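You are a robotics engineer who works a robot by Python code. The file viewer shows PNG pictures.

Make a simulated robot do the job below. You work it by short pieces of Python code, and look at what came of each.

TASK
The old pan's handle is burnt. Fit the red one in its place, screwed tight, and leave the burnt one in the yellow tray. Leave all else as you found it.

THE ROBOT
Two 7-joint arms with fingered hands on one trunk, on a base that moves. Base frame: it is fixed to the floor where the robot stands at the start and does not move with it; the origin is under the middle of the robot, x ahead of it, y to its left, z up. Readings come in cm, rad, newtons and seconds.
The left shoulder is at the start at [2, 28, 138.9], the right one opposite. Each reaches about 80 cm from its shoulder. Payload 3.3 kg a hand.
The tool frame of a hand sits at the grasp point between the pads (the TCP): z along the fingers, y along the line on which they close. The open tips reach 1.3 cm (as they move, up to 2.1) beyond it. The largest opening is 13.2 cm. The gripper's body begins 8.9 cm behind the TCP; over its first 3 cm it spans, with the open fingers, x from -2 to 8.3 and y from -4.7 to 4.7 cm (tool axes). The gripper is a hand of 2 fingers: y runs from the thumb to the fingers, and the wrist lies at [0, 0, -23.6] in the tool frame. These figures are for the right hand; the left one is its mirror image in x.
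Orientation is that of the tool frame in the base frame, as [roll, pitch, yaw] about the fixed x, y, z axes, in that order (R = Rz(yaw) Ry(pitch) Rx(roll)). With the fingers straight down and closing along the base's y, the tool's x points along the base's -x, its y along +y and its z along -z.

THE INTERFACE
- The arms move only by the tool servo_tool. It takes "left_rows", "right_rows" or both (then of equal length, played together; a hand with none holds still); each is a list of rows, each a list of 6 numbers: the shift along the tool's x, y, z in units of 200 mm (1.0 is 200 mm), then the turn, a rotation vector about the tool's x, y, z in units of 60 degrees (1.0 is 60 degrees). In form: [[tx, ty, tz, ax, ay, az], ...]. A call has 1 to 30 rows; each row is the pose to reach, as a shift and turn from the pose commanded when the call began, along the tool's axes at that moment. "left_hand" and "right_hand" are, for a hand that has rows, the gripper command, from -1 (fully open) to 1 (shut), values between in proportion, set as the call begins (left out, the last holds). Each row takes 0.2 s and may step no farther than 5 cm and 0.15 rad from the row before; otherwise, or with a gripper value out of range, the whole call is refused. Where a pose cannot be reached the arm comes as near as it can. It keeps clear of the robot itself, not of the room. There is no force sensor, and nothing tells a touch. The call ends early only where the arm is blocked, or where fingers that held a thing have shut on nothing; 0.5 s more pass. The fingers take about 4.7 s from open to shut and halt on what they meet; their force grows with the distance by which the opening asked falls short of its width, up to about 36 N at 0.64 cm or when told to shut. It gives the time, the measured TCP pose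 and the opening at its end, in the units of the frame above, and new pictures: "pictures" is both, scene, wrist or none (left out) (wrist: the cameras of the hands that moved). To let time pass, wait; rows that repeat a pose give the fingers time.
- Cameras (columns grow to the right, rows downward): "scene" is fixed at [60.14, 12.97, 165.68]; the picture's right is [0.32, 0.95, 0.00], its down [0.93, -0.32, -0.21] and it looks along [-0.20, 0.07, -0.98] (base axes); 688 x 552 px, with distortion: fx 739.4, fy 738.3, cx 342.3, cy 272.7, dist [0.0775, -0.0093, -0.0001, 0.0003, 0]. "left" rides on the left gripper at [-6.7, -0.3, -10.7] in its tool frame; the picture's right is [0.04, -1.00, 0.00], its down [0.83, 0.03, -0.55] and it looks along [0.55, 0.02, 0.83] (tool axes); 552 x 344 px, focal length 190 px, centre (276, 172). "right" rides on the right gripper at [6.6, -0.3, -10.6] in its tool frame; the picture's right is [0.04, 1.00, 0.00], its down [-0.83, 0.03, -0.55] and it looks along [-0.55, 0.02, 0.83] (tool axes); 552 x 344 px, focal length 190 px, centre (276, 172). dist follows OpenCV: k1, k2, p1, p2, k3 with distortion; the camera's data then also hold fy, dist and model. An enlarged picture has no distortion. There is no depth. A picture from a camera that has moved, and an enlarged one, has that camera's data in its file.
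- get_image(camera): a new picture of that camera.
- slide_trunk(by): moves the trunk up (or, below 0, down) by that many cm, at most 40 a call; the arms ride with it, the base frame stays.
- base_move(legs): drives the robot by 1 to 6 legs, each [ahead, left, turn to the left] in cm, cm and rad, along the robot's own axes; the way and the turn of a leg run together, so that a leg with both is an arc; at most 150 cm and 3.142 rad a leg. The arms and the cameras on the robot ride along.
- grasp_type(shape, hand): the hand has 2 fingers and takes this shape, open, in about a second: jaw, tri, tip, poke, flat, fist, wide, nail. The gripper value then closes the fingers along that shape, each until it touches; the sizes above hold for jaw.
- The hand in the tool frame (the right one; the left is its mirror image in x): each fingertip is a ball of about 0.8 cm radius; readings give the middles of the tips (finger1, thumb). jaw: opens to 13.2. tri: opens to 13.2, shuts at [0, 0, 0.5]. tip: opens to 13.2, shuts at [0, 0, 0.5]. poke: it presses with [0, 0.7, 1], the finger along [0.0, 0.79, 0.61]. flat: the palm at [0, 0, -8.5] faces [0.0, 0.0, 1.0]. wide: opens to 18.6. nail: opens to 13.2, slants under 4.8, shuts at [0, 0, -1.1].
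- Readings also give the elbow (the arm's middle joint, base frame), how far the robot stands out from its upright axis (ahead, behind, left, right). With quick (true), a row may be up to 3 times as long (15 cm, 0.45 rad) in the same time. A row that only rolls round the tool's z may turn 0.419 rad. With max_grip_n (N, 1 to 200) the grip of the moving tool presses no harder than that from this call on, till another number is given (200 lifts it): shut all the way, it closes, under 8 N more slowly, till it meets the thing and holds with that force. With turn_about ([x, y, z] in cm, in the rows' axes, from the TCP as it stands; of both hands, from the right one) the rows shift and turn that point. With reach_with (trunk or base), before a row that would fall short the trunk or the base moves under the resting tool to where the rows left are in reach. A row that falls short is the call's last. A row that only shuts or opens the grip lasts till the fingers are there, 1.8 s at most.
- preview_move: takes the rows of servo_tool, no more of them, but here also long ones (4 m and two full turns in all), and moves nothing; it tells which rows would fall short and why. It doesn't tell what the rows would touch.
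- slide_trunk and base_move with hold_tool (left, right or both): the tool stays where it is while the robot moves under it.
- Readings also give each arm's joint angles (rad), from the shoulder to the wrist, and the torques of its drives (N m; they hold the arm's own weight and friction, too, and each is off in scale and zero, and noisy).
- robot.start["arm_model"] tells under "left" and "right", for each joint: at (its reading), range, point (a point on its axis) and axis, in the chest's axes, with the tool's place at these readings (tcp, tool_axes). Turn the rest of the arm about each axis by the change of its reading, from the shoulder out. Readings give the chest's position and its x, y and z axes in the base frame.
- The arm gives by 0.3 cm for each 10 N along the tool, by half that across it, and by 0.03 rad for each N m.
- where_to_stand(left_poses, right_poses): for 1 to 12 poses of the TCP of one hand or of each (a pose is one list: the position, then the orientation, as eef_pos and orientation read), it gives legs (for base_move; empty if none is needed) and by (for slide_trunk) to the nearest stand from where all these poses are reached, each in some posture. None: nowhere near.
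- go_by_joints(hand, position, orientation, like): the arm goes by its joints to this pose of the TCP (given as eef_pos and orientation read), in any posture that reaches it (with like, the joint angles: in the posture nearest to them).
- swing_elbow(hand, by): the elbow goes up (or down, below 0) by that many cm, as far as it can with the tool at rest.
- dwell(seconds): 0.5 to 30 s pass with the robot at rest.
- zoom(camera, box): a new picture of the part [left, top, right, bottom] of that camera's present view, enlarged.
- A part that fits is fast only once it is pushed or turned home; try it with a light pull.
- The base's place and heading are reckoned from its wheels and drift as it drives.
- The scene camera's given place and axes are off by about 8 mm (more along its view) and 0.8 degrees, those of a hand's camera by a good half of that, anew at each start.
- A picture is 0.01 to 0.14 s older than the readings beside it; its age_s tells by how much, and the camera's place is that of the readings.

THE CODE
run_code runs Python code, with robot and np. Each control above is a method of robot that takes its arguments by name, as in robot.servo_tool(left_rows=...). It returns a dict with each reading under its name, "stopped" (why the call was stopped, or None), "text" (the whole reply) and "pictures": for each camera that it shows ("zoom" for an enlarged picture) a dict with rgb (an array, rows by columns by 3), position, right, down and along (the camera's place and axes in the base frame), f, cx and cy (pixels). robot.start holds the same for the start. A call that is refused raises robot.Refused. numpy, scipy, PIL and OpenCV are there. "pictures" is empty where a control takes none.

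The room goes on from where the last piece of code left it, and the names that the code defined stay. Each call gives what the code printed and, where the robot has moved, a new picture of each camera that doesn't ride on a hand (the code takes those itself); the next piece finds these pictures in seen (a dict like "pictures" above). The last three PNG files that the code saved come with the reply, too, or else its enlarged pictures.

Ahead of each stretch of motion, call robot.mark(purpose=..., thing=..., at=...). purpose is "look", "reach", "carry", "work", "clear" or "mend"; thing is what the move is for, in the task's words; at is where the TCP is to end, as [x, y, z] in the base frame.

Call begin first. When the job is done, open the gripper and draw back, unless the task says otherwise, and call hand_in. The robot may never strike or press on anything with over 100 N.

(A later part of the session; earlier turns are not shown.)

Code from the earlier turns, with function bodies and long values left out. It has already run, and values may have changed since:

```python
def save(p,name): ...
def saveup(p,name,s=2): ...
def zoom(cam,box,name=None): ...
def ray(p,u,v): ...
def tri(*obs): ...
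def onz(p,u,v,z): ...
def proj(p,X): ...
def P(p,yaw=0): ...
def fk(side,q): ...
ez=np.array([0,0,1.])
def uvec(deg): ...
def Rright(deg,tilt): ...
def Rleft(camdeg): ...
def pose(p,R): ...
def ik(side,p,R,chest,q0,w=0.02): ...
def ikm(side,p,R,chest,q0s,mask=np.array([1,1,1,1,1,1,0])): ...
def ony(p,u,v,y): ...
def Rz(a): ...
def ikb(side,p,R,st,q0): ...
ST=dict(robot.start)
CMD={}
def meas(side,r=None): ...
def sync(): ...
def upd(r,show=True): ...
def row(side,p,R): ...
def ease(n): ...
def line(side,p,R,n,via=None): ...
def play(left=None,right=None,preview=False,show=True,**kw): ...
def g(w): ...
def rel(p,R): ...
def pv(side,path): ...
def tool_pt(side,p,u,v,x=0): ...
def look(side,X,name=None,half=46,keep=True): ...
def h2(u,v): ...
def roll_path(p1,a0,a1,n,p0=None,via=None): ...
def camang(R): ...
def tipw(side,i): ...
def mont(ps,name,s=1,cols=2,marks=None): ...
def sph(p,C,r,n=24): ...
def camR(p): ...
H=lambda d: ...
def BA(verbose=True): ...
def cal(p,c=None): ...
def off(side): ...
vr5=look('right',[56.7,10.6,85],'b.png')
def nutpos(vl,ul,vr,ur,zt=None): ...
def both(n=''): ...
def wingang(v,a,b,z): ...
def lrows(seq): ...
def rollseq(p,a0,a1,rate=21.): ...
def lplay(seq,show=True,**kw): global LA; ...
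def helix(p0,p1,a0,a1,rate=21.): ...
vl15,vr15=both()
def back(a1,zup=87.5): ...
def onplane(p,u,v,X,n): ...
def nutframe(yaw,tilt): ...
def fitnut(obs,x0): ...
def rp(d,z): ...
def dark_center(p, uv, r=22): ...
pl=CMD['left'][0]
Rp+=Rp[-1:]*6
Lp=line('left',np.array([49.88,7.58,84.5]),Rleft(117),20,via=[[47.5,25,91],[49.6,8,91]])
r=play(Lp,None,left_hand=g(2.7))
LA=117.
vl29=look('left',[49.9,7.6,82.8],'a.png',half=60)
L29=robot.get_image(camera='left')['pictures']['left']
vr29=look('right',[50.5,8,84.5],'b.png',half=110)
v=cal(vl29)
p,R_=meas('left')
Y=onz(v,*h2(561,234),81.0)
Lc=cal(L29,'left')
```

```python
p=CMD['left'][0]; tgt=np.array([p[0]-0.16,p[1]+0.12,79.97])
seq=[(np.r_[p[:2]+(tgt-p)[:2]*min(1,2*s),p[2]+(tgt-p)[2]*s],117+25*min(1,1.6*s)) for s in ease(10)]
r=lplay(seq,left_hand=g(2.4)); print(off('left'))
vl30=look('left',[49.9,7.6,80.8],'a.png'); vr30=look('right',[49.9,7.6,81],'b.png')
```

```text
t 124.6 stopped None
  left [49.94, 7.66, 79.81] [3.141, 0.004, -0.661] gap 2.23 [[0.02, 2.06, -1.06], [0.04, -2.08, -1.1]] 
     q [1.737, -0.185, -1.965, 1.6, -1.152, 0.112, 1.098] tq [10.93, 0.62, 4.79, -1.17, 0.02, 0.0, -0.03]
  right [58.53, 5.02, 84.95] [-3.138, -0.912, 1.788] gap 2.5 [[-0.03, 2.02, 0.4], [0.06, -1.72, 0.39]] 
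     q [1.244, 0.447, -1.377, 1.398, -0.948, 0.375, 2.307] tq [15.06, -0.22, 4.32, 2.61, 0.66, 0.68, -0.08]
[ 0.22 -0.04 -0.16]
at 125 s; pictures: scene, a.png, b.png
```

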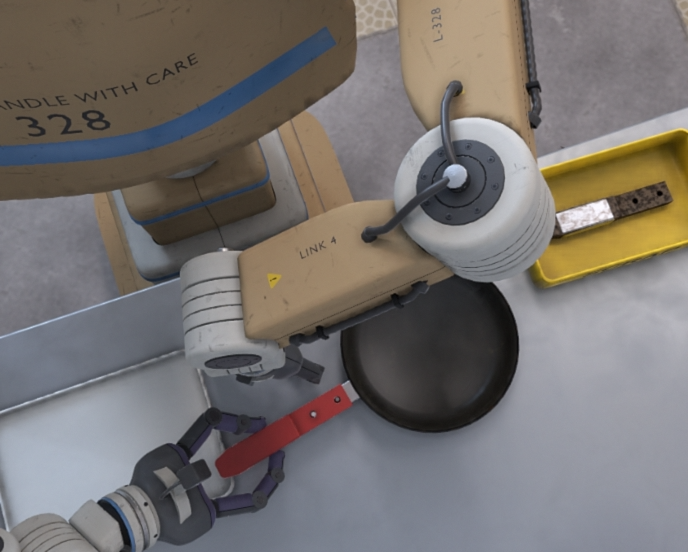

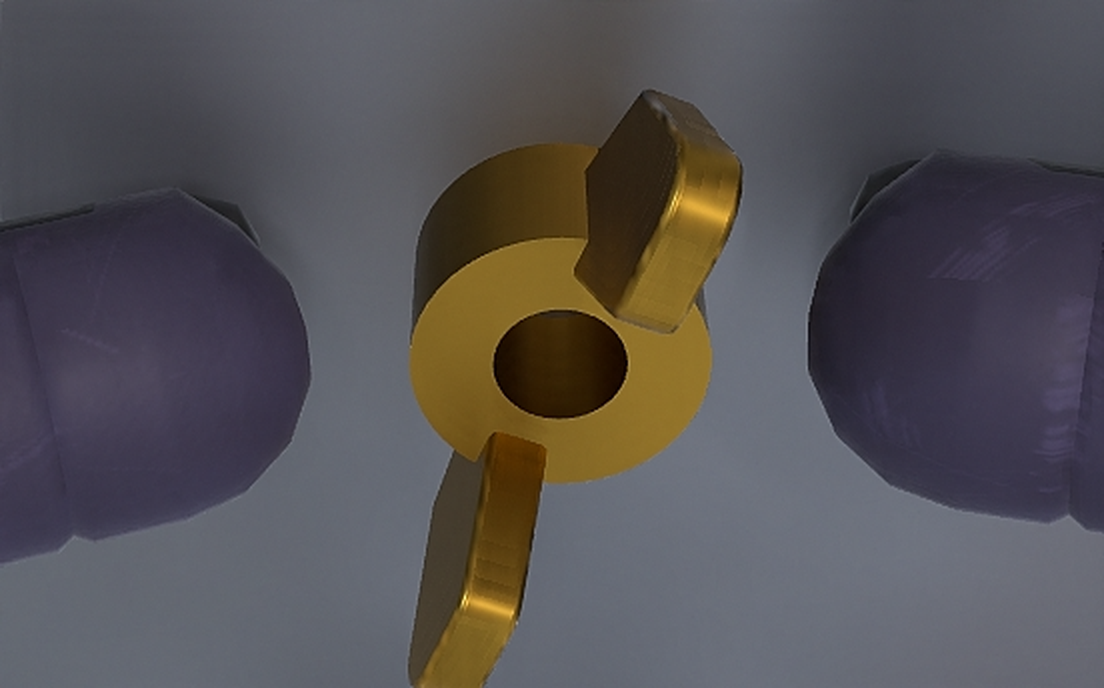

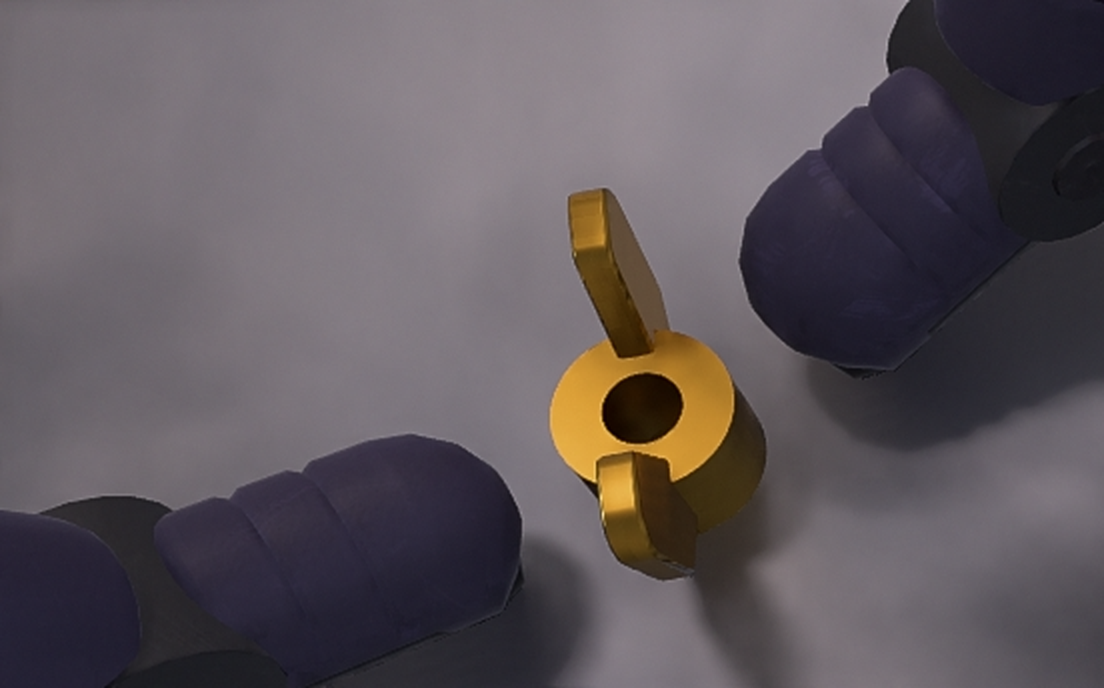

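```python
p,R_=CMD['left']; tgt=p+0.1*R_[:,0]-0.17*ez
r=lplay([(tgt,LA)]*6,left_hand=1.0,max_grip_n=5)
vl31=look('left',[49.9,7.6,80.8]); vr31=look('right',[49.9,7.6,81]); mont([vl31,vr31],'c.png',s=2,cols=1)
```

```text
t 126.0 stopped None
  left [49.89, 7.66, 79.71] [3.141, 0.004, -0.661] gap 1.13 [[0.0, 1.23, -1.15], [0.07, -1.43, -1.17]] 
     q [1.731, -0.187, -1.967, 1.597, -1.15, 0.11, 1.094] tq [11.01, 1.05, 4.88, -1.07, -0.09, 0.01, -0.04]
  right [58.53, 5.02, 84.95] [-3.137, -0.914, 1.788] gap 2.5 [[-0.03, 2.02, 0.4], [0.06, -1.72, 0.39]] 
     q [1.244, 0.449, -1.377, 1.398, -0.948, 0.375, 2.307] tq [14.52, 0.41, 4.4, 2.58, 0.64, 0.67, -0.11]
at 126 s; pictures: scene, c.png
```

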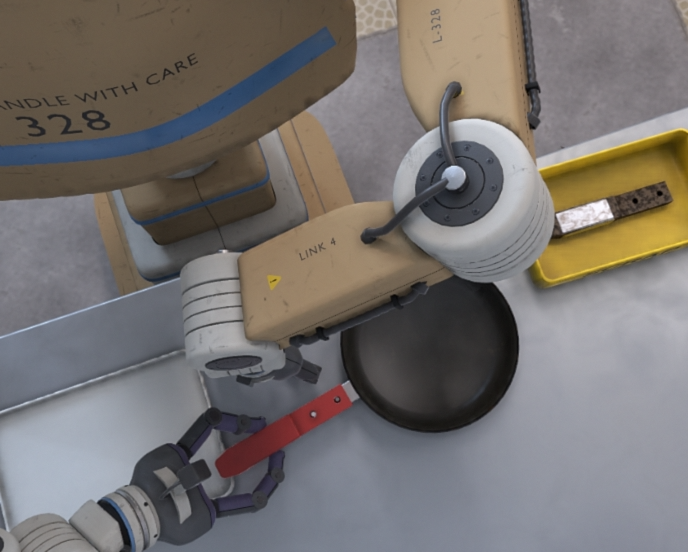

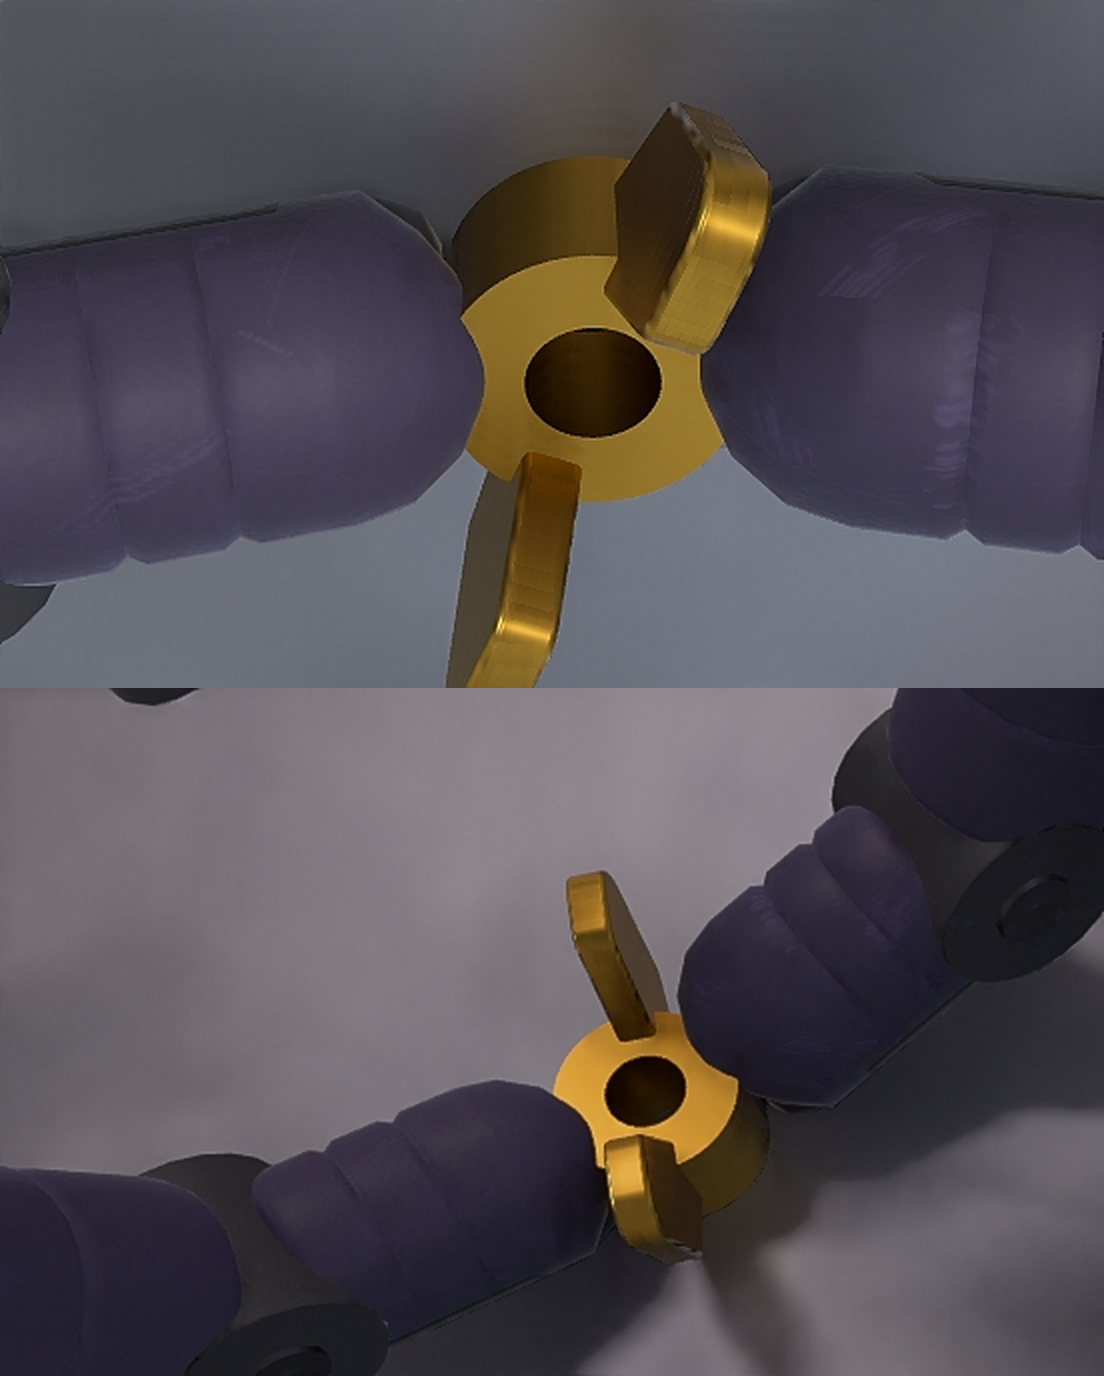

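```python
p=CMD['left'][0]
robot.mark(purpose='carry',thing='wing nut',at=[57.2,11.0,86.3])
r=lplay([(p+0.3*ez,LA),(p+0.8*ez,LA)])
vl32=look('left',[49.9,7.6,81.6]); vr32=look('right',[49.9,7.6,81.8]); mont([vl32,vr32],'c.png',s=2,cols=1); print(vl31['cx'],vl31['cy'],vl32['cx'],vl32['cy'])
```

```text
t 126.7 stopped None
  left [49.93, 7.7, 80.46] [3.141, 0.003, -0.661] gap 1.1 [[-0.05, 1.27, -1.05], [0.07, -1.43, -1.17]] 
     q [1.749, -0.178, -1.951, 1.613, -1.162, 0.119, 1.103] tq [11.18, 1.37, 4.9, -1.41, -0.12, 0.11, -0.09]
  right [58.53, 5.02, 84.95] [-3.137, -0.914, 1.788] gap 2.5 [[-0.03, 2.02, 0.4], [0.06, -1.72, 0.39]] 
     q [1.244, 0.449, -1.377, 1.398, -0.948, 0.375, 2.307] tq [14.98, -0.09, 4.68, 2.23, 0.66, 0.64, -0.1]
276.0 145.0 282.0 127.0
at 127 s; pictures: scene, c.png
```

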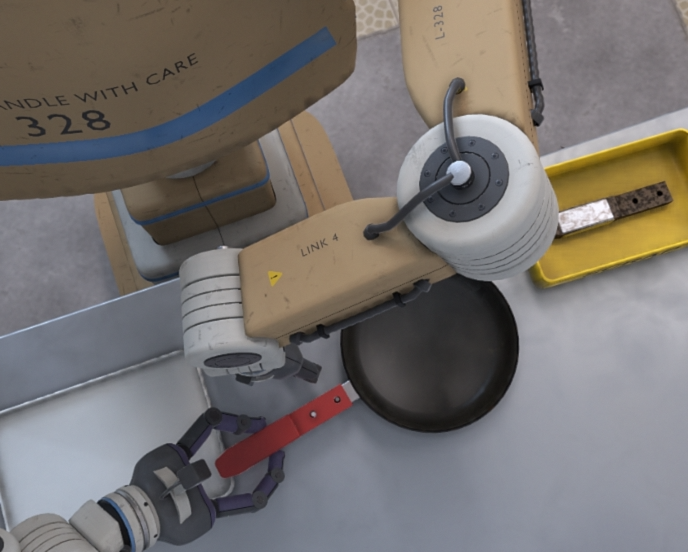

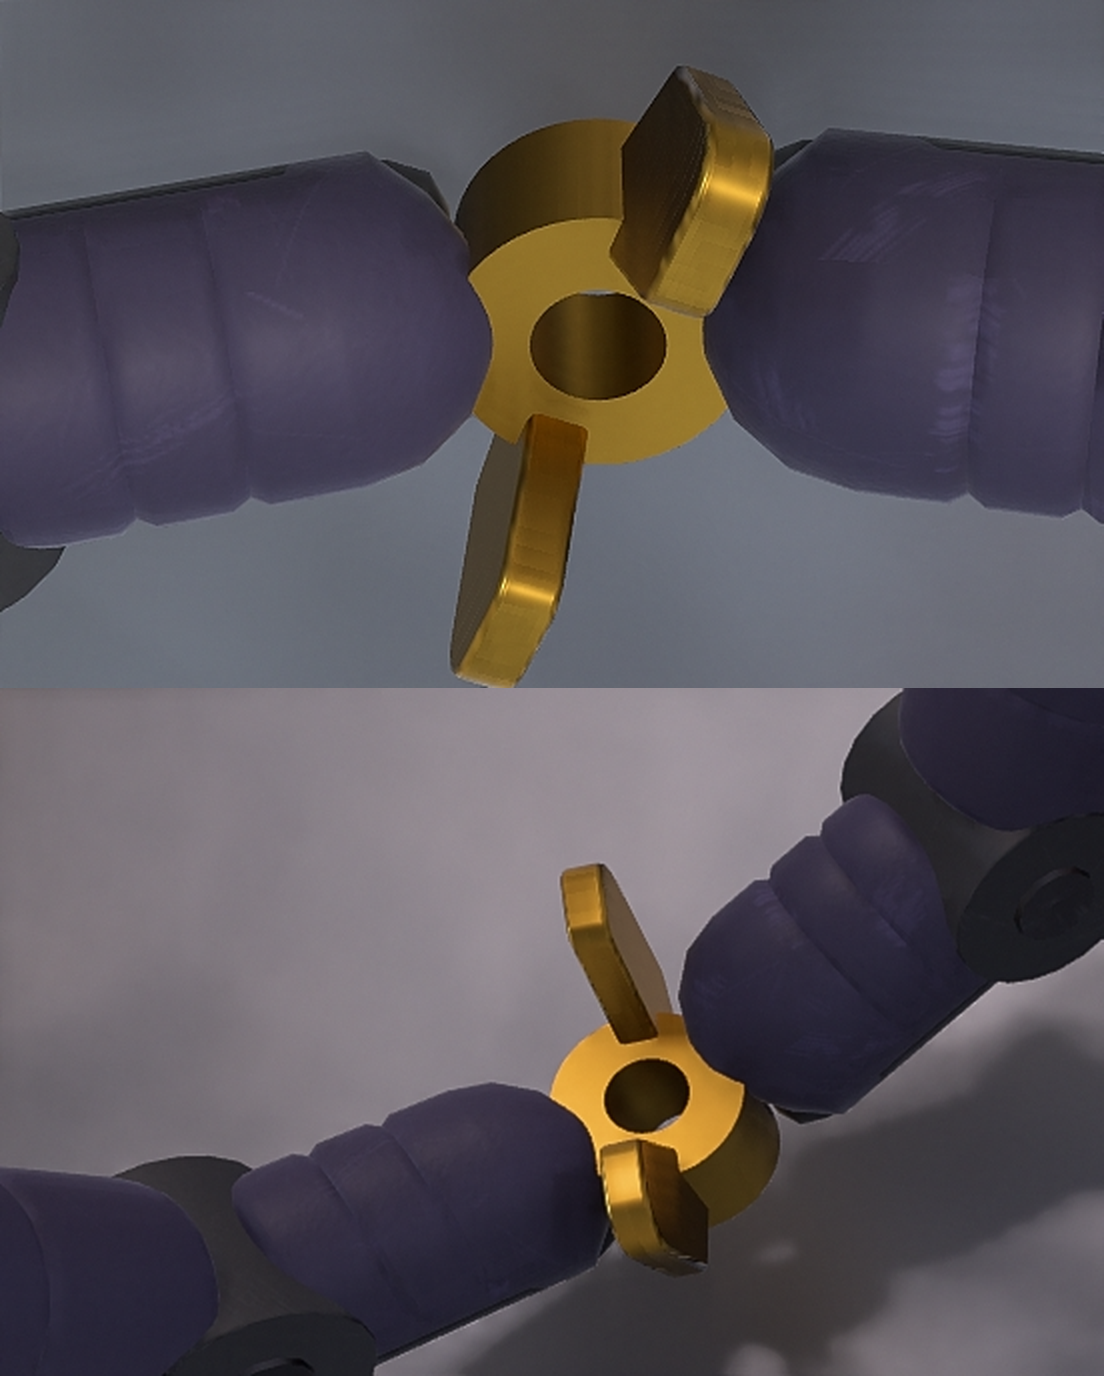

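```python
p=CMD['left'][0]; tgt=np.array([57.22,10.88,86.9]); n=16
path=line('left',tgt,CMD['left'][1],n,via=[p+7.0*ez,np.array([51.5,8.4,88.3]),tgt+0.8*ez])
seq=[(x[0],142+53*float(np.clip((s-0.25)/0.65,0,1))) for x,s in zip(path,ease(n))]
print(np.array([np.r_[a,b] for a,b in seq]))
r=lplay(seq); print(off('left'))
vl33=look('left',[57.3,10.9,87.0],'a.png'); vr33=look('right',[57.3,10.9,86.6],'b.png')
```

```text
[[ 49.807   7.642  81.358 142.   ]
 [ 49.849   7.661  82.347 142.   ]
 [ 49.96    7.71   83.457 142.   ]
 [ 50.183   7.809  84.571 142.   ]
 [ 50.558   7.974  85.583 142.311]
 [ 51.116   8.219  86.413 148.676]
 [ 51.859   8.545  87.022 155.431]
 [ 52.756   8.937  87.406 162.385]
 [ 53.739   9.366  87.591 169.338]
 [ 54.718   9.792  87.622 176.093]
 [ 55.596  10.175  87.547 182.458]
 [ 56.299  10.48   87.413 188.258]
 [ 56.788  10.693  87.259 193.337]
 [ 57.071  10.815  87.112 195.   ]
 [ 57.194  10.869  86.989 195.   ]
 [ 57.22   10.88   86.9   195.   ]]
t 130.3 stopped None
  left [57.28, 10.96, 86.81] [3.141, 0.0, 0.26] gap 1.03 [[-0.09, 1.18, -1.12], [0.07, -1.43, -1.17]] 
     q [1.887, -0.093, -1.936, 1.412, -1.227, 0.332, 1.744] tq [11.86, 1.62, 4.52, -2.15, 0.05, 0.03, -0.1]
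  right [58.53, 5.02, 84.95] [-3.138, -0.912, 1.788] gap 2.5 [[-0.03, 2.02, 0.4], [0.06, -1.72, 0.39]] 
     q [1.244, 0.449, -1.377, 1.401, -0.948, 0.375, 2.309] tq [14.75, -0.38, 4.23, 2.26, 0.64, 0.73, -0.11]
[ 0.06  0.08 -0.09]
at 130 s; pictures: scene, a.png, b.png
```

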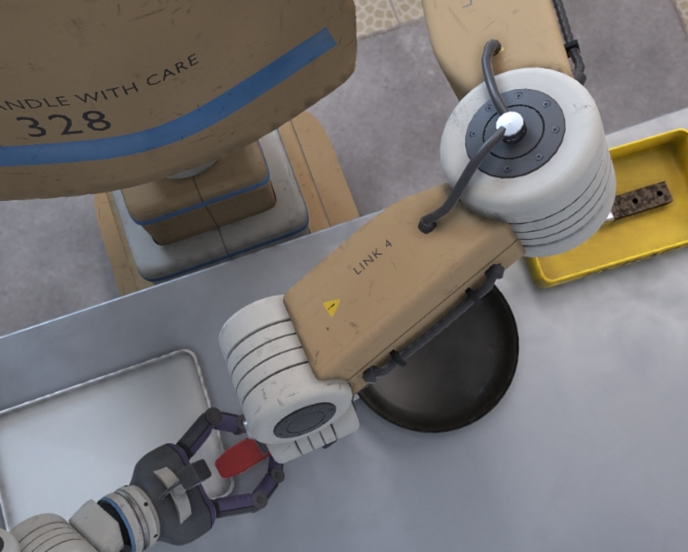

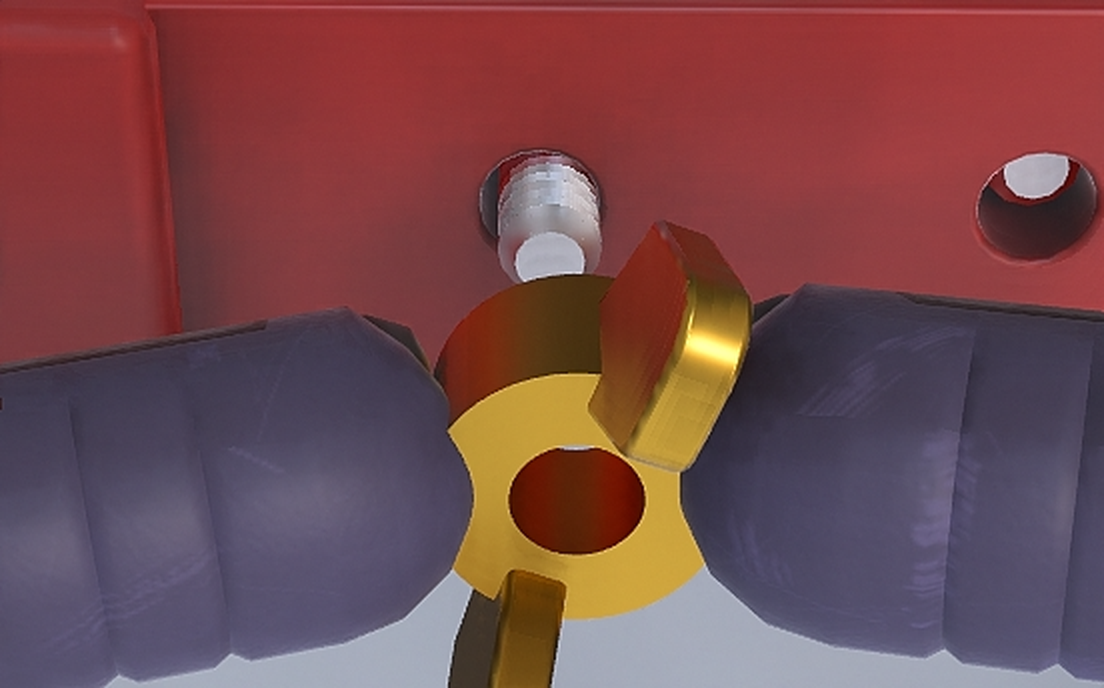

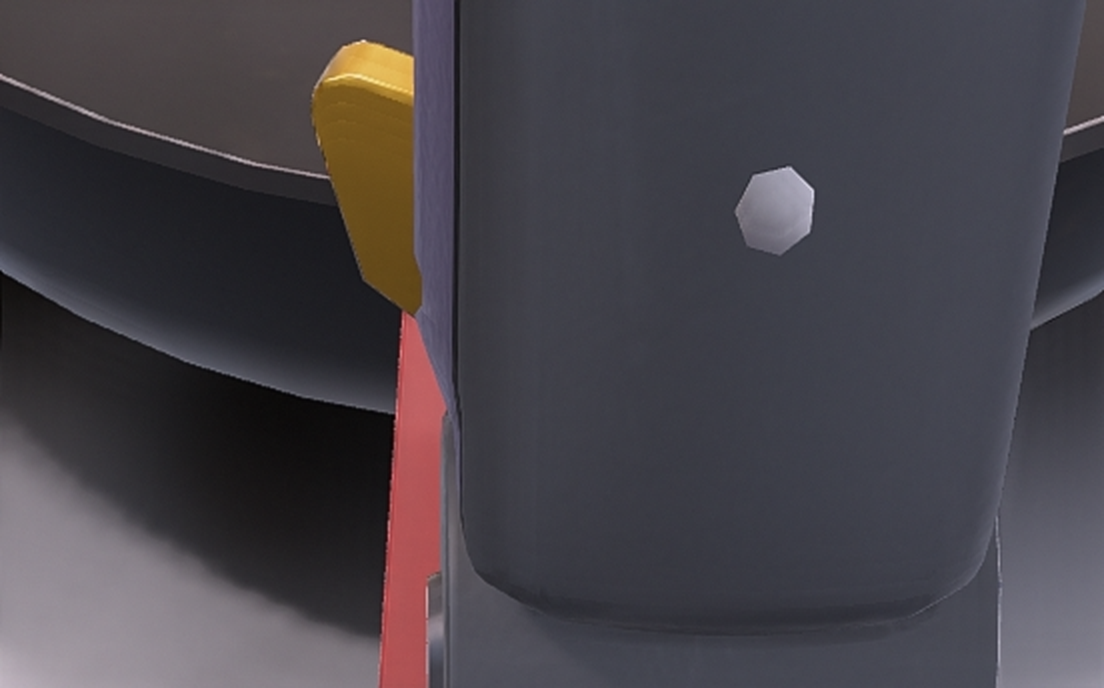

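```python
v=cal(vl33); p,R_=meas('left')
for z in (85.0,85.1,85.2):
    A=onz(v,*h2(541,205),z);B=onz(v,*h2(1037,207),z); S_=onz(v,*h2(550,263),z+0.65); print(z,np.linalg.norm(A-B),S_,R_.T@(S_-p))
for h in (1.2,1.29,1.4):
    Y=onz(v,*h2(577,500),p[2]+h); print(h,Y,R_.T@(Y-p),np.linalg.norm(onz(v,*h2(509,500),p[2]+h)-onz(v,*h2(645,499),p[2]+h)))
v30=cal(vl30); print('ref',[np.linalg.norm(onz(v30,*h2(410,360),z)-onz(v30,*h2(712,358),z)) for z in (80.9,81.0,81.1)])
q=CMD['left'][0]
r=lplay(rollseq(q,LA,262,rate=14)); print(off('left'))
vl34=look('left',[57.3,10.9,87.0],'a.png'); vr34=look('right',[57.3,10.9,86.6],'b.png')
```

```text
85.0 2.994533861332509 [57.643 10.822 85.65 ] [0.316 0.226 1.16 ]
85.1 2.969837649332703 [57.587 10.809 85.75 ] [0.258 0.224 1.06 ]
85.2 2.9451414373328952 [57.53  10.796 85.85 ] [0.2   0.223 0.96 ]
1.2 [57.602 10.931 88.01 ] [ 0.303  0.112 -1.2  ] 0.6708841922330425
1.29 [57.538 10.915 88.1  ] [ 0.238  0.111 -1.29 ] 0.6642603405390481
1.4 [57.461 10.895 88.21 ] [ 0.158  0.11  -1.4  ] 0.6561645218019432
ref [np.float64(1.4753834397204921), np.float64(1.4591616876192182), np.float64(1.4429399355179486)]
t 132.2 stopped None
  left [57.33, 11.04, 86.71] [-3.138, -0.001, 1.431] gap 1.03 [[-0.09, 1.18, -1.12], [0.07, -1.43, -1.17]] 
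     q [1.82, -0.079, -1.84, 1.381, -1.33, 0.262, 2.868] tq [12.28, 1.82, 4.88, -1.28, -0.08, -0.06, 0.01]
  right [58.48, 5.02, 84.96] [-3.138, -0.912, 1.788] gap 2.5 [[-0.03, 2.02, 0.4], [0.06, -1.72, 0.39]] 
     q [1.243, 0.45, -1.375, 1.403, -0.948, 0.372, 2.309] tq [15.15, -0.24, 4.55, 2.28, 0.69, 0.84, -0.07]
[ 0.11  0.16 -0.19]
at 132 s; pictures: scene, a.png, b.png
```

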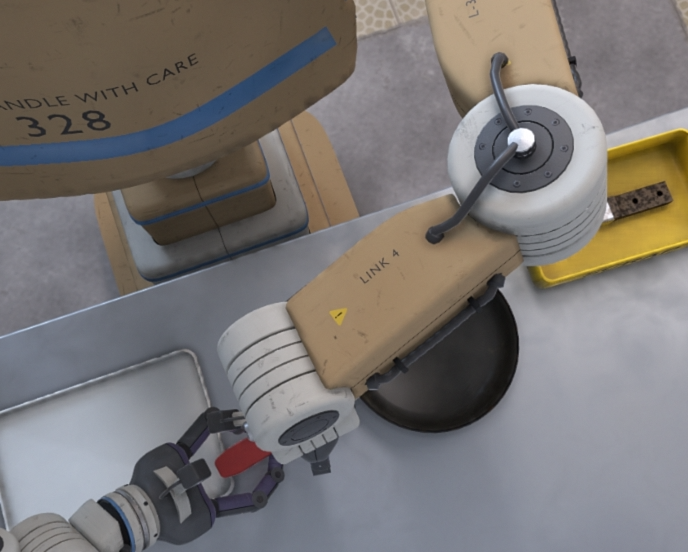

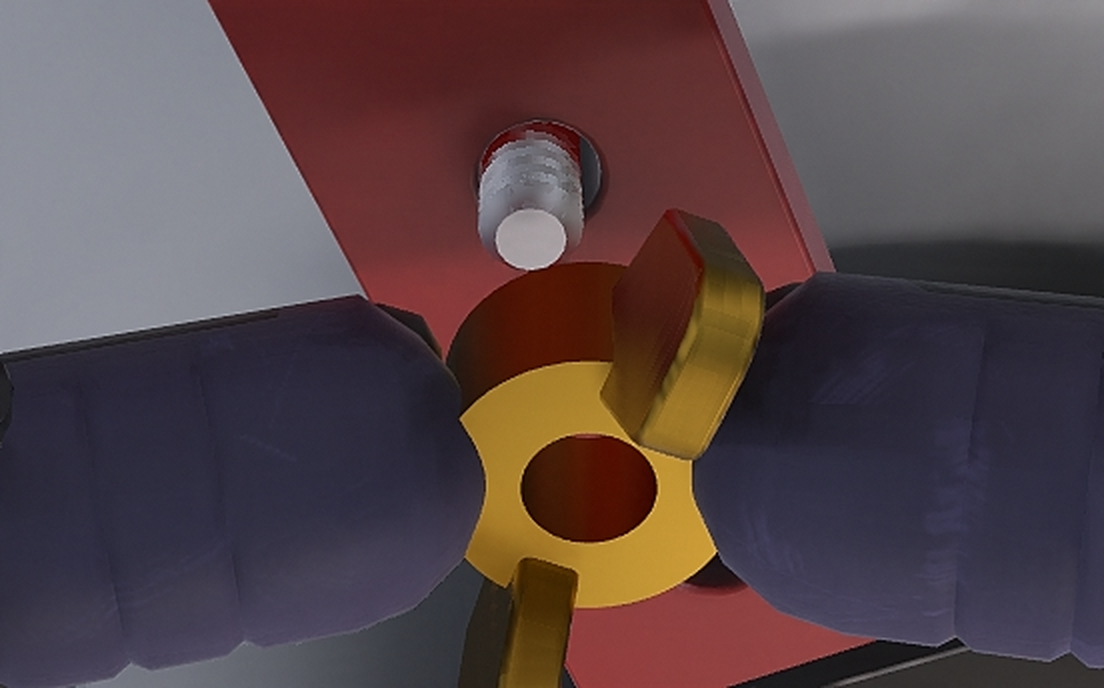

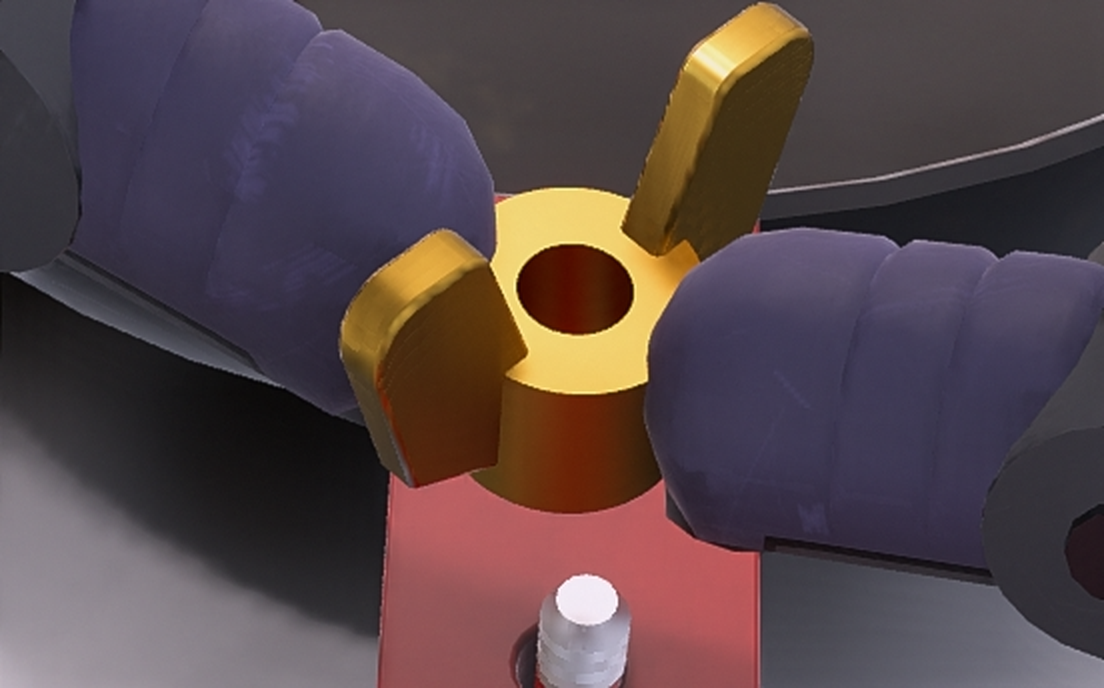

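```python
v=cal(vl34); w=cal(vr34); p,R_=meas('left')
for dz in (2.2,2.35,2.5):
    Y=onz(v,*h2(589,488),p[2]+1.25); S_=onz(v,*h2(531,239),p[2]+1.25-dz); 
    Sr=onz(w,*h2(587,599),85.73); Yr=onz(w,*h2(575,289),85.73+dz)
    print(dz,'left',S_-Y,'right',Sr-Yr,'hole r',np.linalg.norm(onz(w,*h2(516.5,289),85.73+dz)-onz(w,*h2(634,290),85.73+dz)))
print(tri((v,*h2(589,488)),(w,*h2(575,289))),tri((v,*h2(531,239)),(w,*h2(587,599))))
# handle width as a depth check
def linedist(A,B,C): d=(B-A)/np.linalg.norm(B-A); return np.linalg.norm(np.cross(C-A,d))
for z in (84.95,85.05,85.15): print(z,linedist(onz(v,*h2(208,0),z),onz(v,*h2(369,298),z),onz(v,*h2(760,142),z)),linedist(onz(w,*h2(389,490),z),onz(w,*h2(380,685),z),onz(w,*h2(760,620),z)))
print('hole ref',np.linalg.norm(onz(cal(vr15),*h2(527,393),86.3)-onz(cal(vr15),*h2(631.5,394),86.3)),np.linalg.norm(onz(cal(vr5),*h2(548.5,307),86.13)-onz(cal(vr5),*h2(652.5,308),86.13)))
```

```text
2.2 left [ 0.254 -0.163 -2.2  ] right [ 0.261 -0.216 -2.2  ] hole r 0.6654565054893008
2.35 left [ 0.27  -0.078 -2.35 ] right [ 0.233 -0.059 -2.35 ] hole r 0.6555083519092557
2.5 left [ 0.287  0.007 -2.5  ] right [ 0.205  0.097 -2.5  ] hole r 0.6455601983292097
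(array([57.197, 10.531, 88.721]), [0.02, 0.02]) (array([57.432, 10.449, 86.57 ]), [0.03, 0.03])
84.95 2.56146793054942 2.611747651331206
85.05 2.5399362013577345 2.5916786962026355
85.15 2.518404472166048 2.5716097410740644
hole ref 0.6516059290174261 0.6536949083095903
at 132 s; pictures: none, as the robot has not moved
```

```python
p=CMD['left'][0]; c=np.array([0.27,-0.09,0])
r=lplay([(p+c*0.7-0.2*ez,LA),(p+c-0.6*ez,LA),(p+c-0.95*ez,LA),(p+c-1.2*ez,LA)]); print(off('left'))
vl35=look('left',[57.5,10.9,86.3],'a.png'); vr35=look('right',[57.3,10.9,86.0],'b.png')
```

```text
t 133.3 stopped None
  left [57.42, 10.78, 85.57] [-3.138, -0.001, 1.429] gap 1.02 [[-0.09, 1.18, -1.12], [0.07, -1.43, -1.17]] 
     q [1.813, -0.094, -1.881, 1.361, -1.292, 0.267, 2.864] tq [12.92, 1.63, 4.63, -1.38, 0.07, 0.12, 0.0]
  right [58.53, 5.02, 85.03] [-3.136, -0.912, 1.788] gap 2.5 [[-0.03, 2.02, 0.4], [0.06, -1.72, 0.39]] 
     q [1.244, 0.45, -1.375, 1.405, -0.948, 0.372, 2.311] tq [15.31, 0.09, 4.45, 2.4, 0.58, 0.83, -0.06]
[-0.07 -0.01 -0.13]
at 133 s; pictures: scene, a.png, b.png
```

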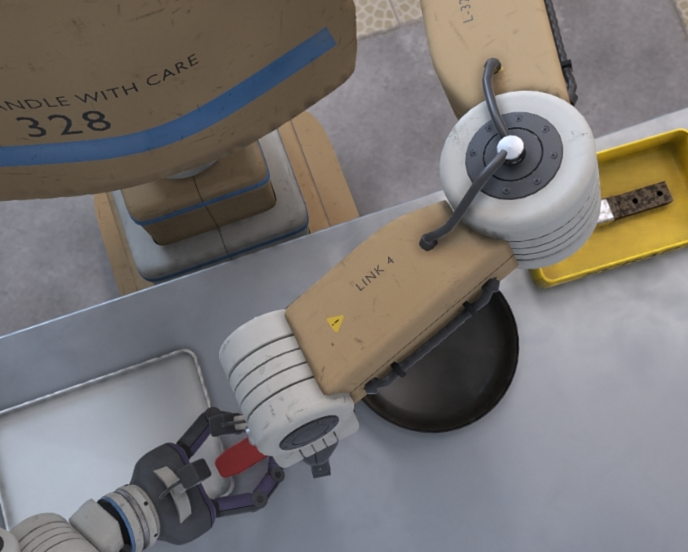

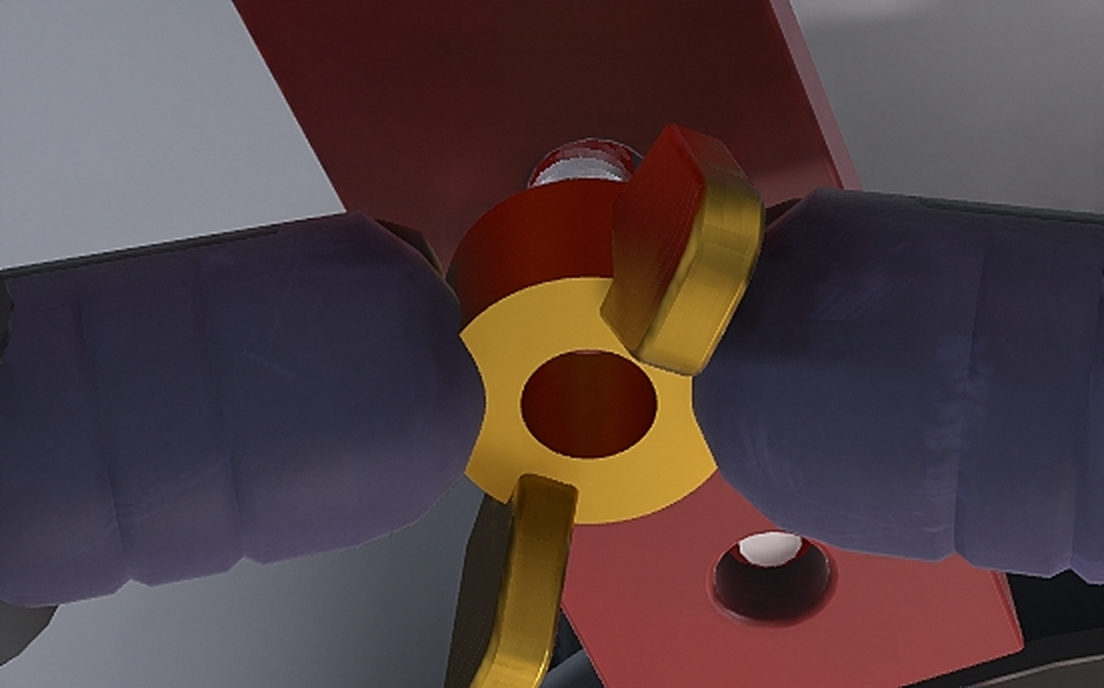

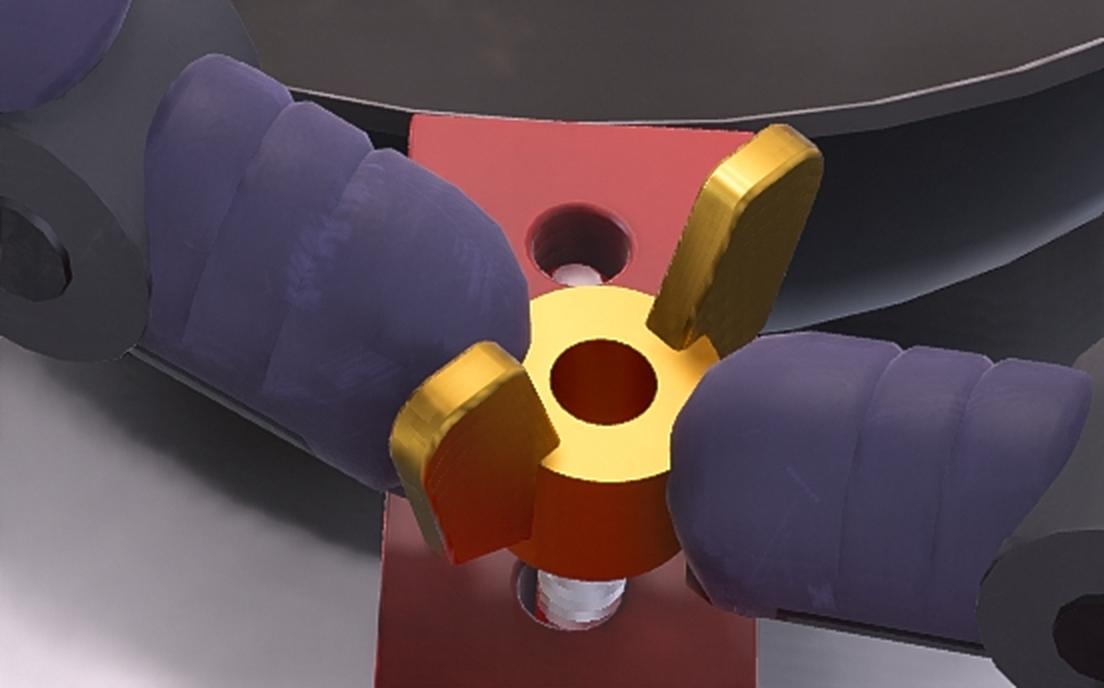

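```python
w=cal(vr35); us=np.array(h2(587,599))-[vr34['cx'],vr34['cy']]; us=us*vr35['f']/vr34['f']+[vr35['cx'],vr35['cy']]
for dz in (1.05,1.15,1.25):
    print(dz,onz(w,*us,85.73)-onz(w,*h2(604,382),85.73+dz),np.linalg.norm(onz(w,*h2(550,382),85.73+dz)-onz(w,*h2(658,383),85.73+dz)))
v=cal(vl35); p=meas('left')[0]; v0=cal(vl34); p0=vl34['tcp'][0]
rel0=onz(v0,*h2(531,239),p0[2]+1.25-2.35)-onz(v0,*h2(540,120),p0[2]+1.25-3.0)
for dz in (1.05,1.15,1.25): print(dz,onz(v,*h2(592,138),p[2]+1.25-dz-0.65)+rel0-onz(v,*h2(589,404),p[2]+1.25))
```

```text
1.05 [-0.008 -0.151 -1.05 ] 0.668456054800552
1.15 [-0.022 -0.058 -1.15 ] 0.66246840114036
1.25 [-0.037  0.035 -1.25 ] 0.6564807474801672
1.05 [-0.009 -0.085 -1.05 ]
1.15 [-0.001 -0.029 -1.15 ]
1.25 [ 0.007  0.027 -1.25 ]
at 133 s; pictures: none, as the robot has not moved
```

```python
p=CMD['left'][0]; c=np.array([-0.01,-0.03,0])
r=lplay([(p+c-0.2*ez,LA),(p+c-0.4*ez,LA),(p+c-0.57*ez,LA)]); print(off('left'))
vl36=look('left',[57.5,10.9,86.2],'a.png'); vr36=look('right',[57.3,10.9,86.0],'b.png')
```

```text
t 134.1 stopped None
  left [57.53, 10.72, 85.09] [-3.138, -0.001, 1.429] gap 1.02 [[-0.09, 1.18, -1.12], [0.07, -1.43, -1.17]] 
     q [1.803, -0.099, -1.887, 1.353, -1.286, 0.258, 2.861] tq [12.41, 1.62, 4.93, -1.36, 0.1, 0.08, 0.02]
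  right [58.55, 5.02, 85.04] [-3.138, -0.912, 1.788] gap 2.5 [[-0.03, 2.02, 0.4], [0.06, -1.72, 0.39]] 
     q [1.244, 0.45, -1.375, 1.405, -0.948, 0.372, 2.311] tq [14.63, -0.44, 4.33, 2.41, 0.65, 0.79, -0.06]
[ 0.05 -0.04 -0.04]
at 134 s; pictures: scene, a.png, b.png
```

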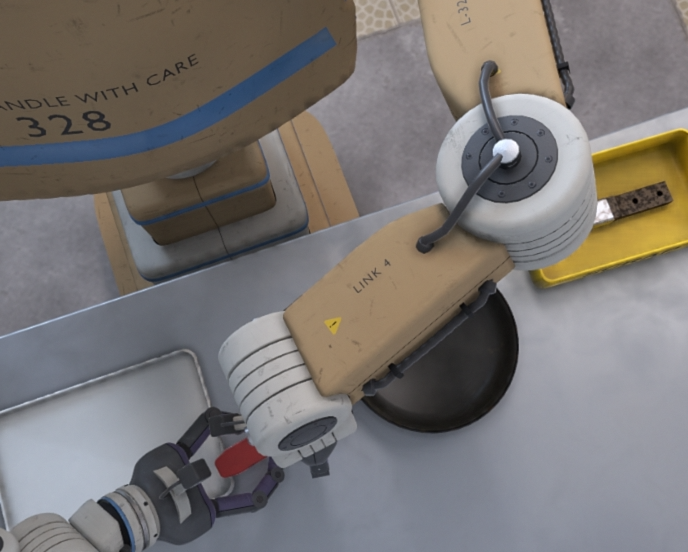

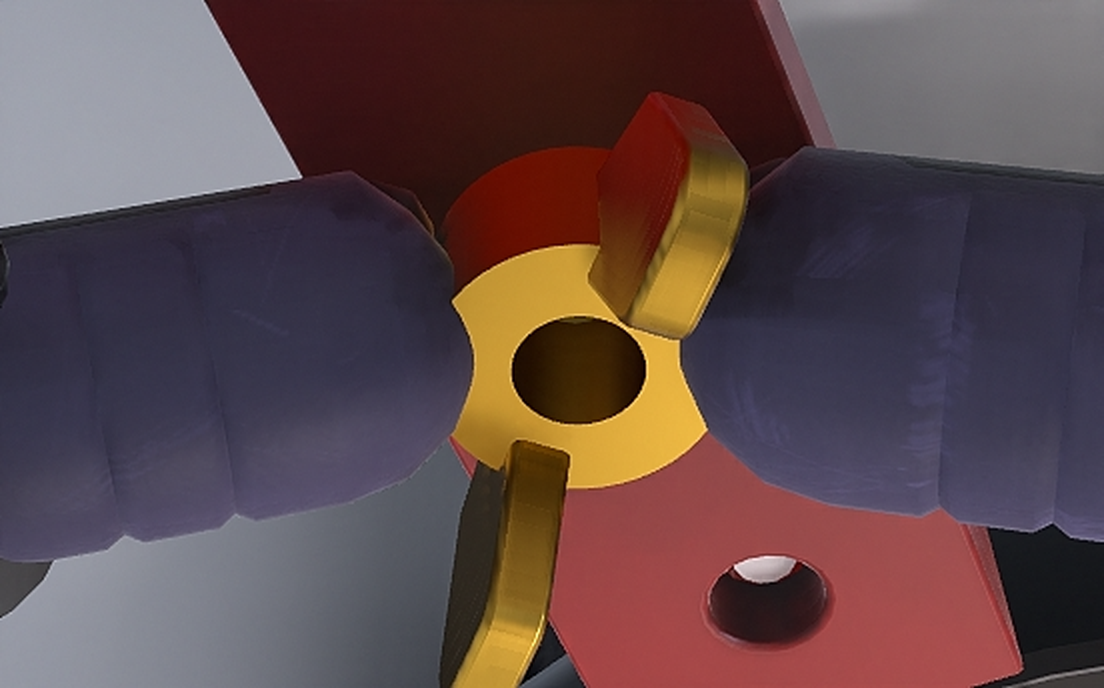

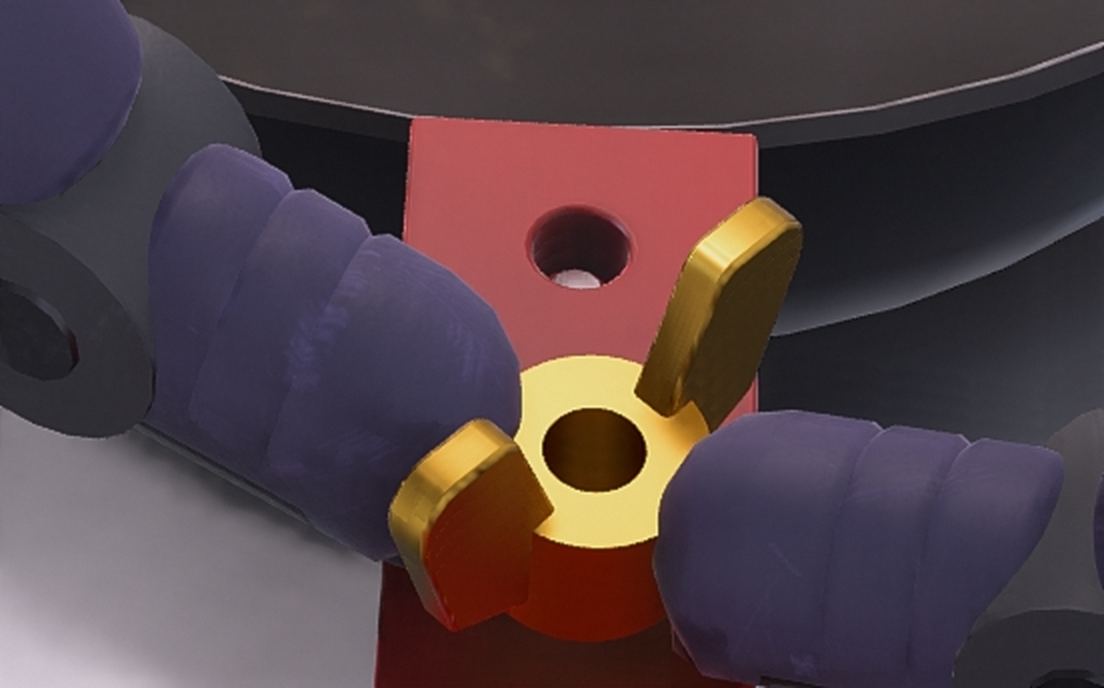

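```python
p=CMD['left'][0]
robot.mark(purpose='work',thing='wing nut',at=[57.5,10.8,85.0])
seq=helix(p,p+np.array([0.0,0.03,-0.13]),LA,-88,rate=17)
print(robot.preview_move(left_rows=lrows(seq))['text'].split('\n')[0])
r=lplay(seq,left_hand=1.0,max_grip_n=7); print(off('left'))
vl37=look('left',[57.5,10.9,86.2],'a.png'); vr37=look('right',[57.3,10.9,86.0],'b.png')
```

```text
every row is in reach
t 139.2 stopped None
  left [57.62, 10.69, 85.01] [-3.135, 0.003, 1.599] gap 0.89 [[-0.09, 1.18, -1.12], [0.07, -1.43, -1.17]] 
     q [2.065, -0.215, -2.334, 1.489, -0.73, 0.508, -2.958] tq [11.63, 3.62, 2.35, -2.42, -0.23, -0.04, -0.03]
  right [58.54, 5.02, 85.04] [-3.138, -0.912, 1.788] gap 2.53 [[-0.03, 2.02, 0.4], [0.0, -1.7, 0.4]] 
     q [1.244, 0.449, -1.375, 1.401, -0.948, 0.374, 2.309] tq [14.66, 0.51, 4.91, 2.16, 0.75, 0.77, -0.08]
[ 0.14 -0.1   0.01]
at 139 s; pictures: scene, a.png, b.png
```

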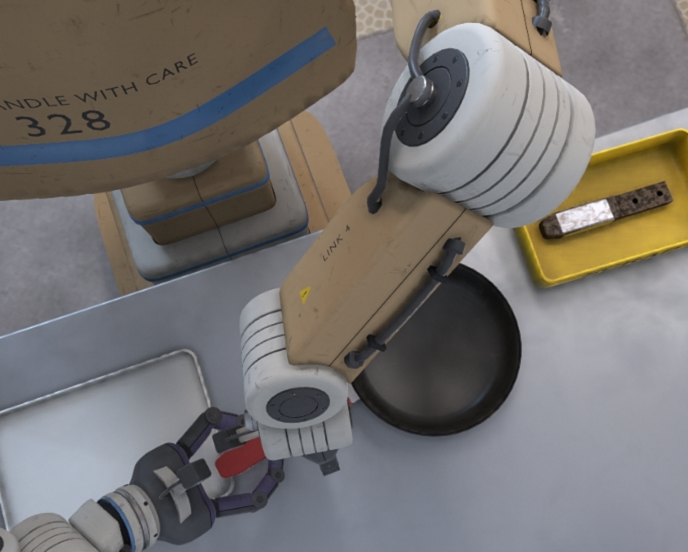

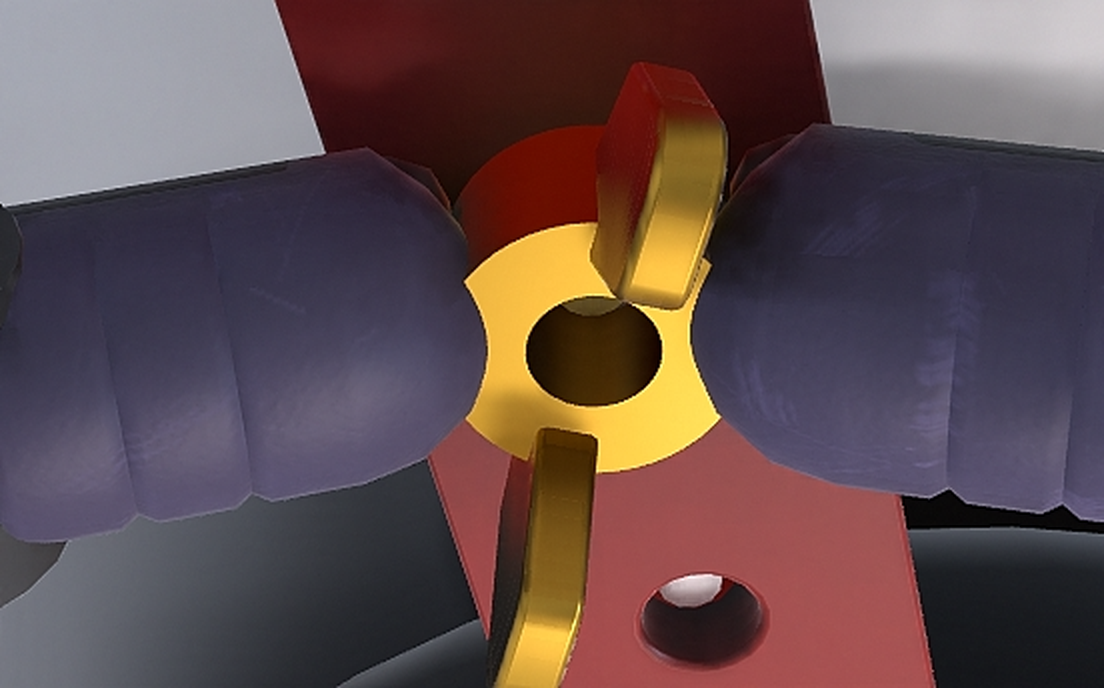

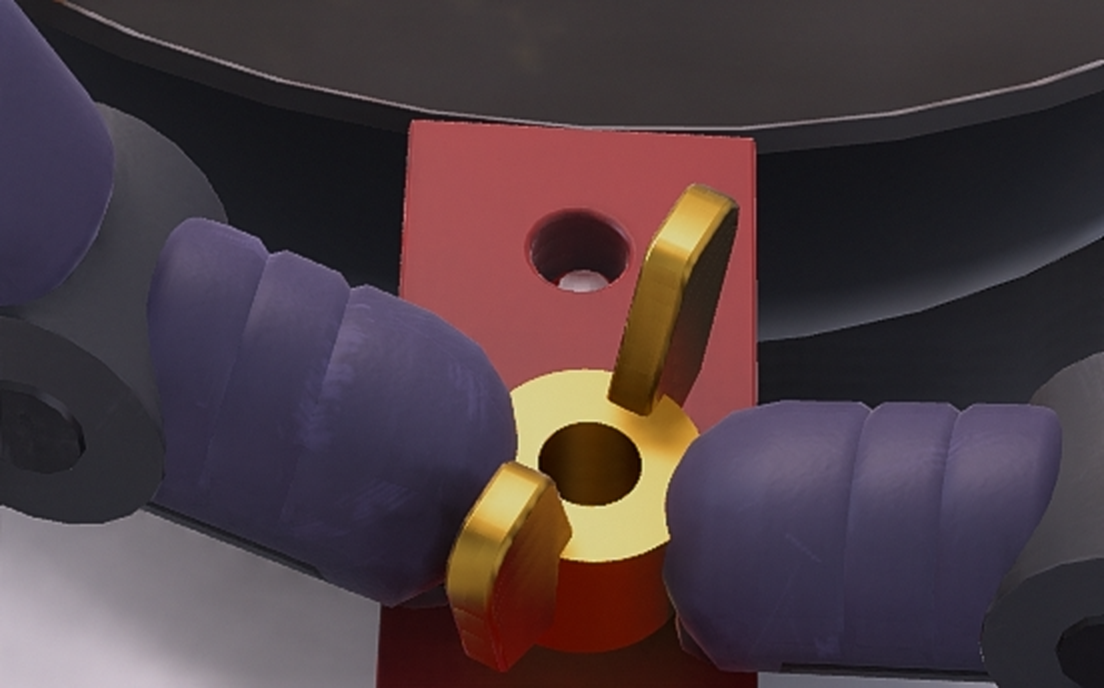

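```python
PS_=CMD['left'][0].copy(); print(PS_)
r=back(266,85.6); upd(r)
vl38=look('left',[57.5,10.9,86.2],'a.png'); vr38=look('right',[57.3,10.9,85.8],'b.png')
```

```text
[57.48 10.79 85.  ]
t 144.8 stopped None
  left [57.55, 10.81, 85.48] [-3.14, -0.002, 1.508] gap 4.02 [[-0.02, 2.9, -1.1], [-0.01, -2.97, -1.08]] 
     q [1.789, -0.093, -1.855, 1.351, -1.318, 0.239, 2.927] tq [12.65, 1.05, 4.67, -1.77, -0.07, -0.04, -0.04]
  right [58.54, 5.03, 85.04] [-3.136, -0.912, 1.788] gap 2.53 [[-0.03, 2.02, 0.4], [0.0, -1.7, 0.4]] 
     q [1.243, 0.449, -1.375, 1.401, -0.946, 0.372, 2.307] tq [14.88, 0.16, 4.55, 2.01, 0.71, 0.62, -0.04]
at 145 s; pictures: scene, a.png, b.png
```

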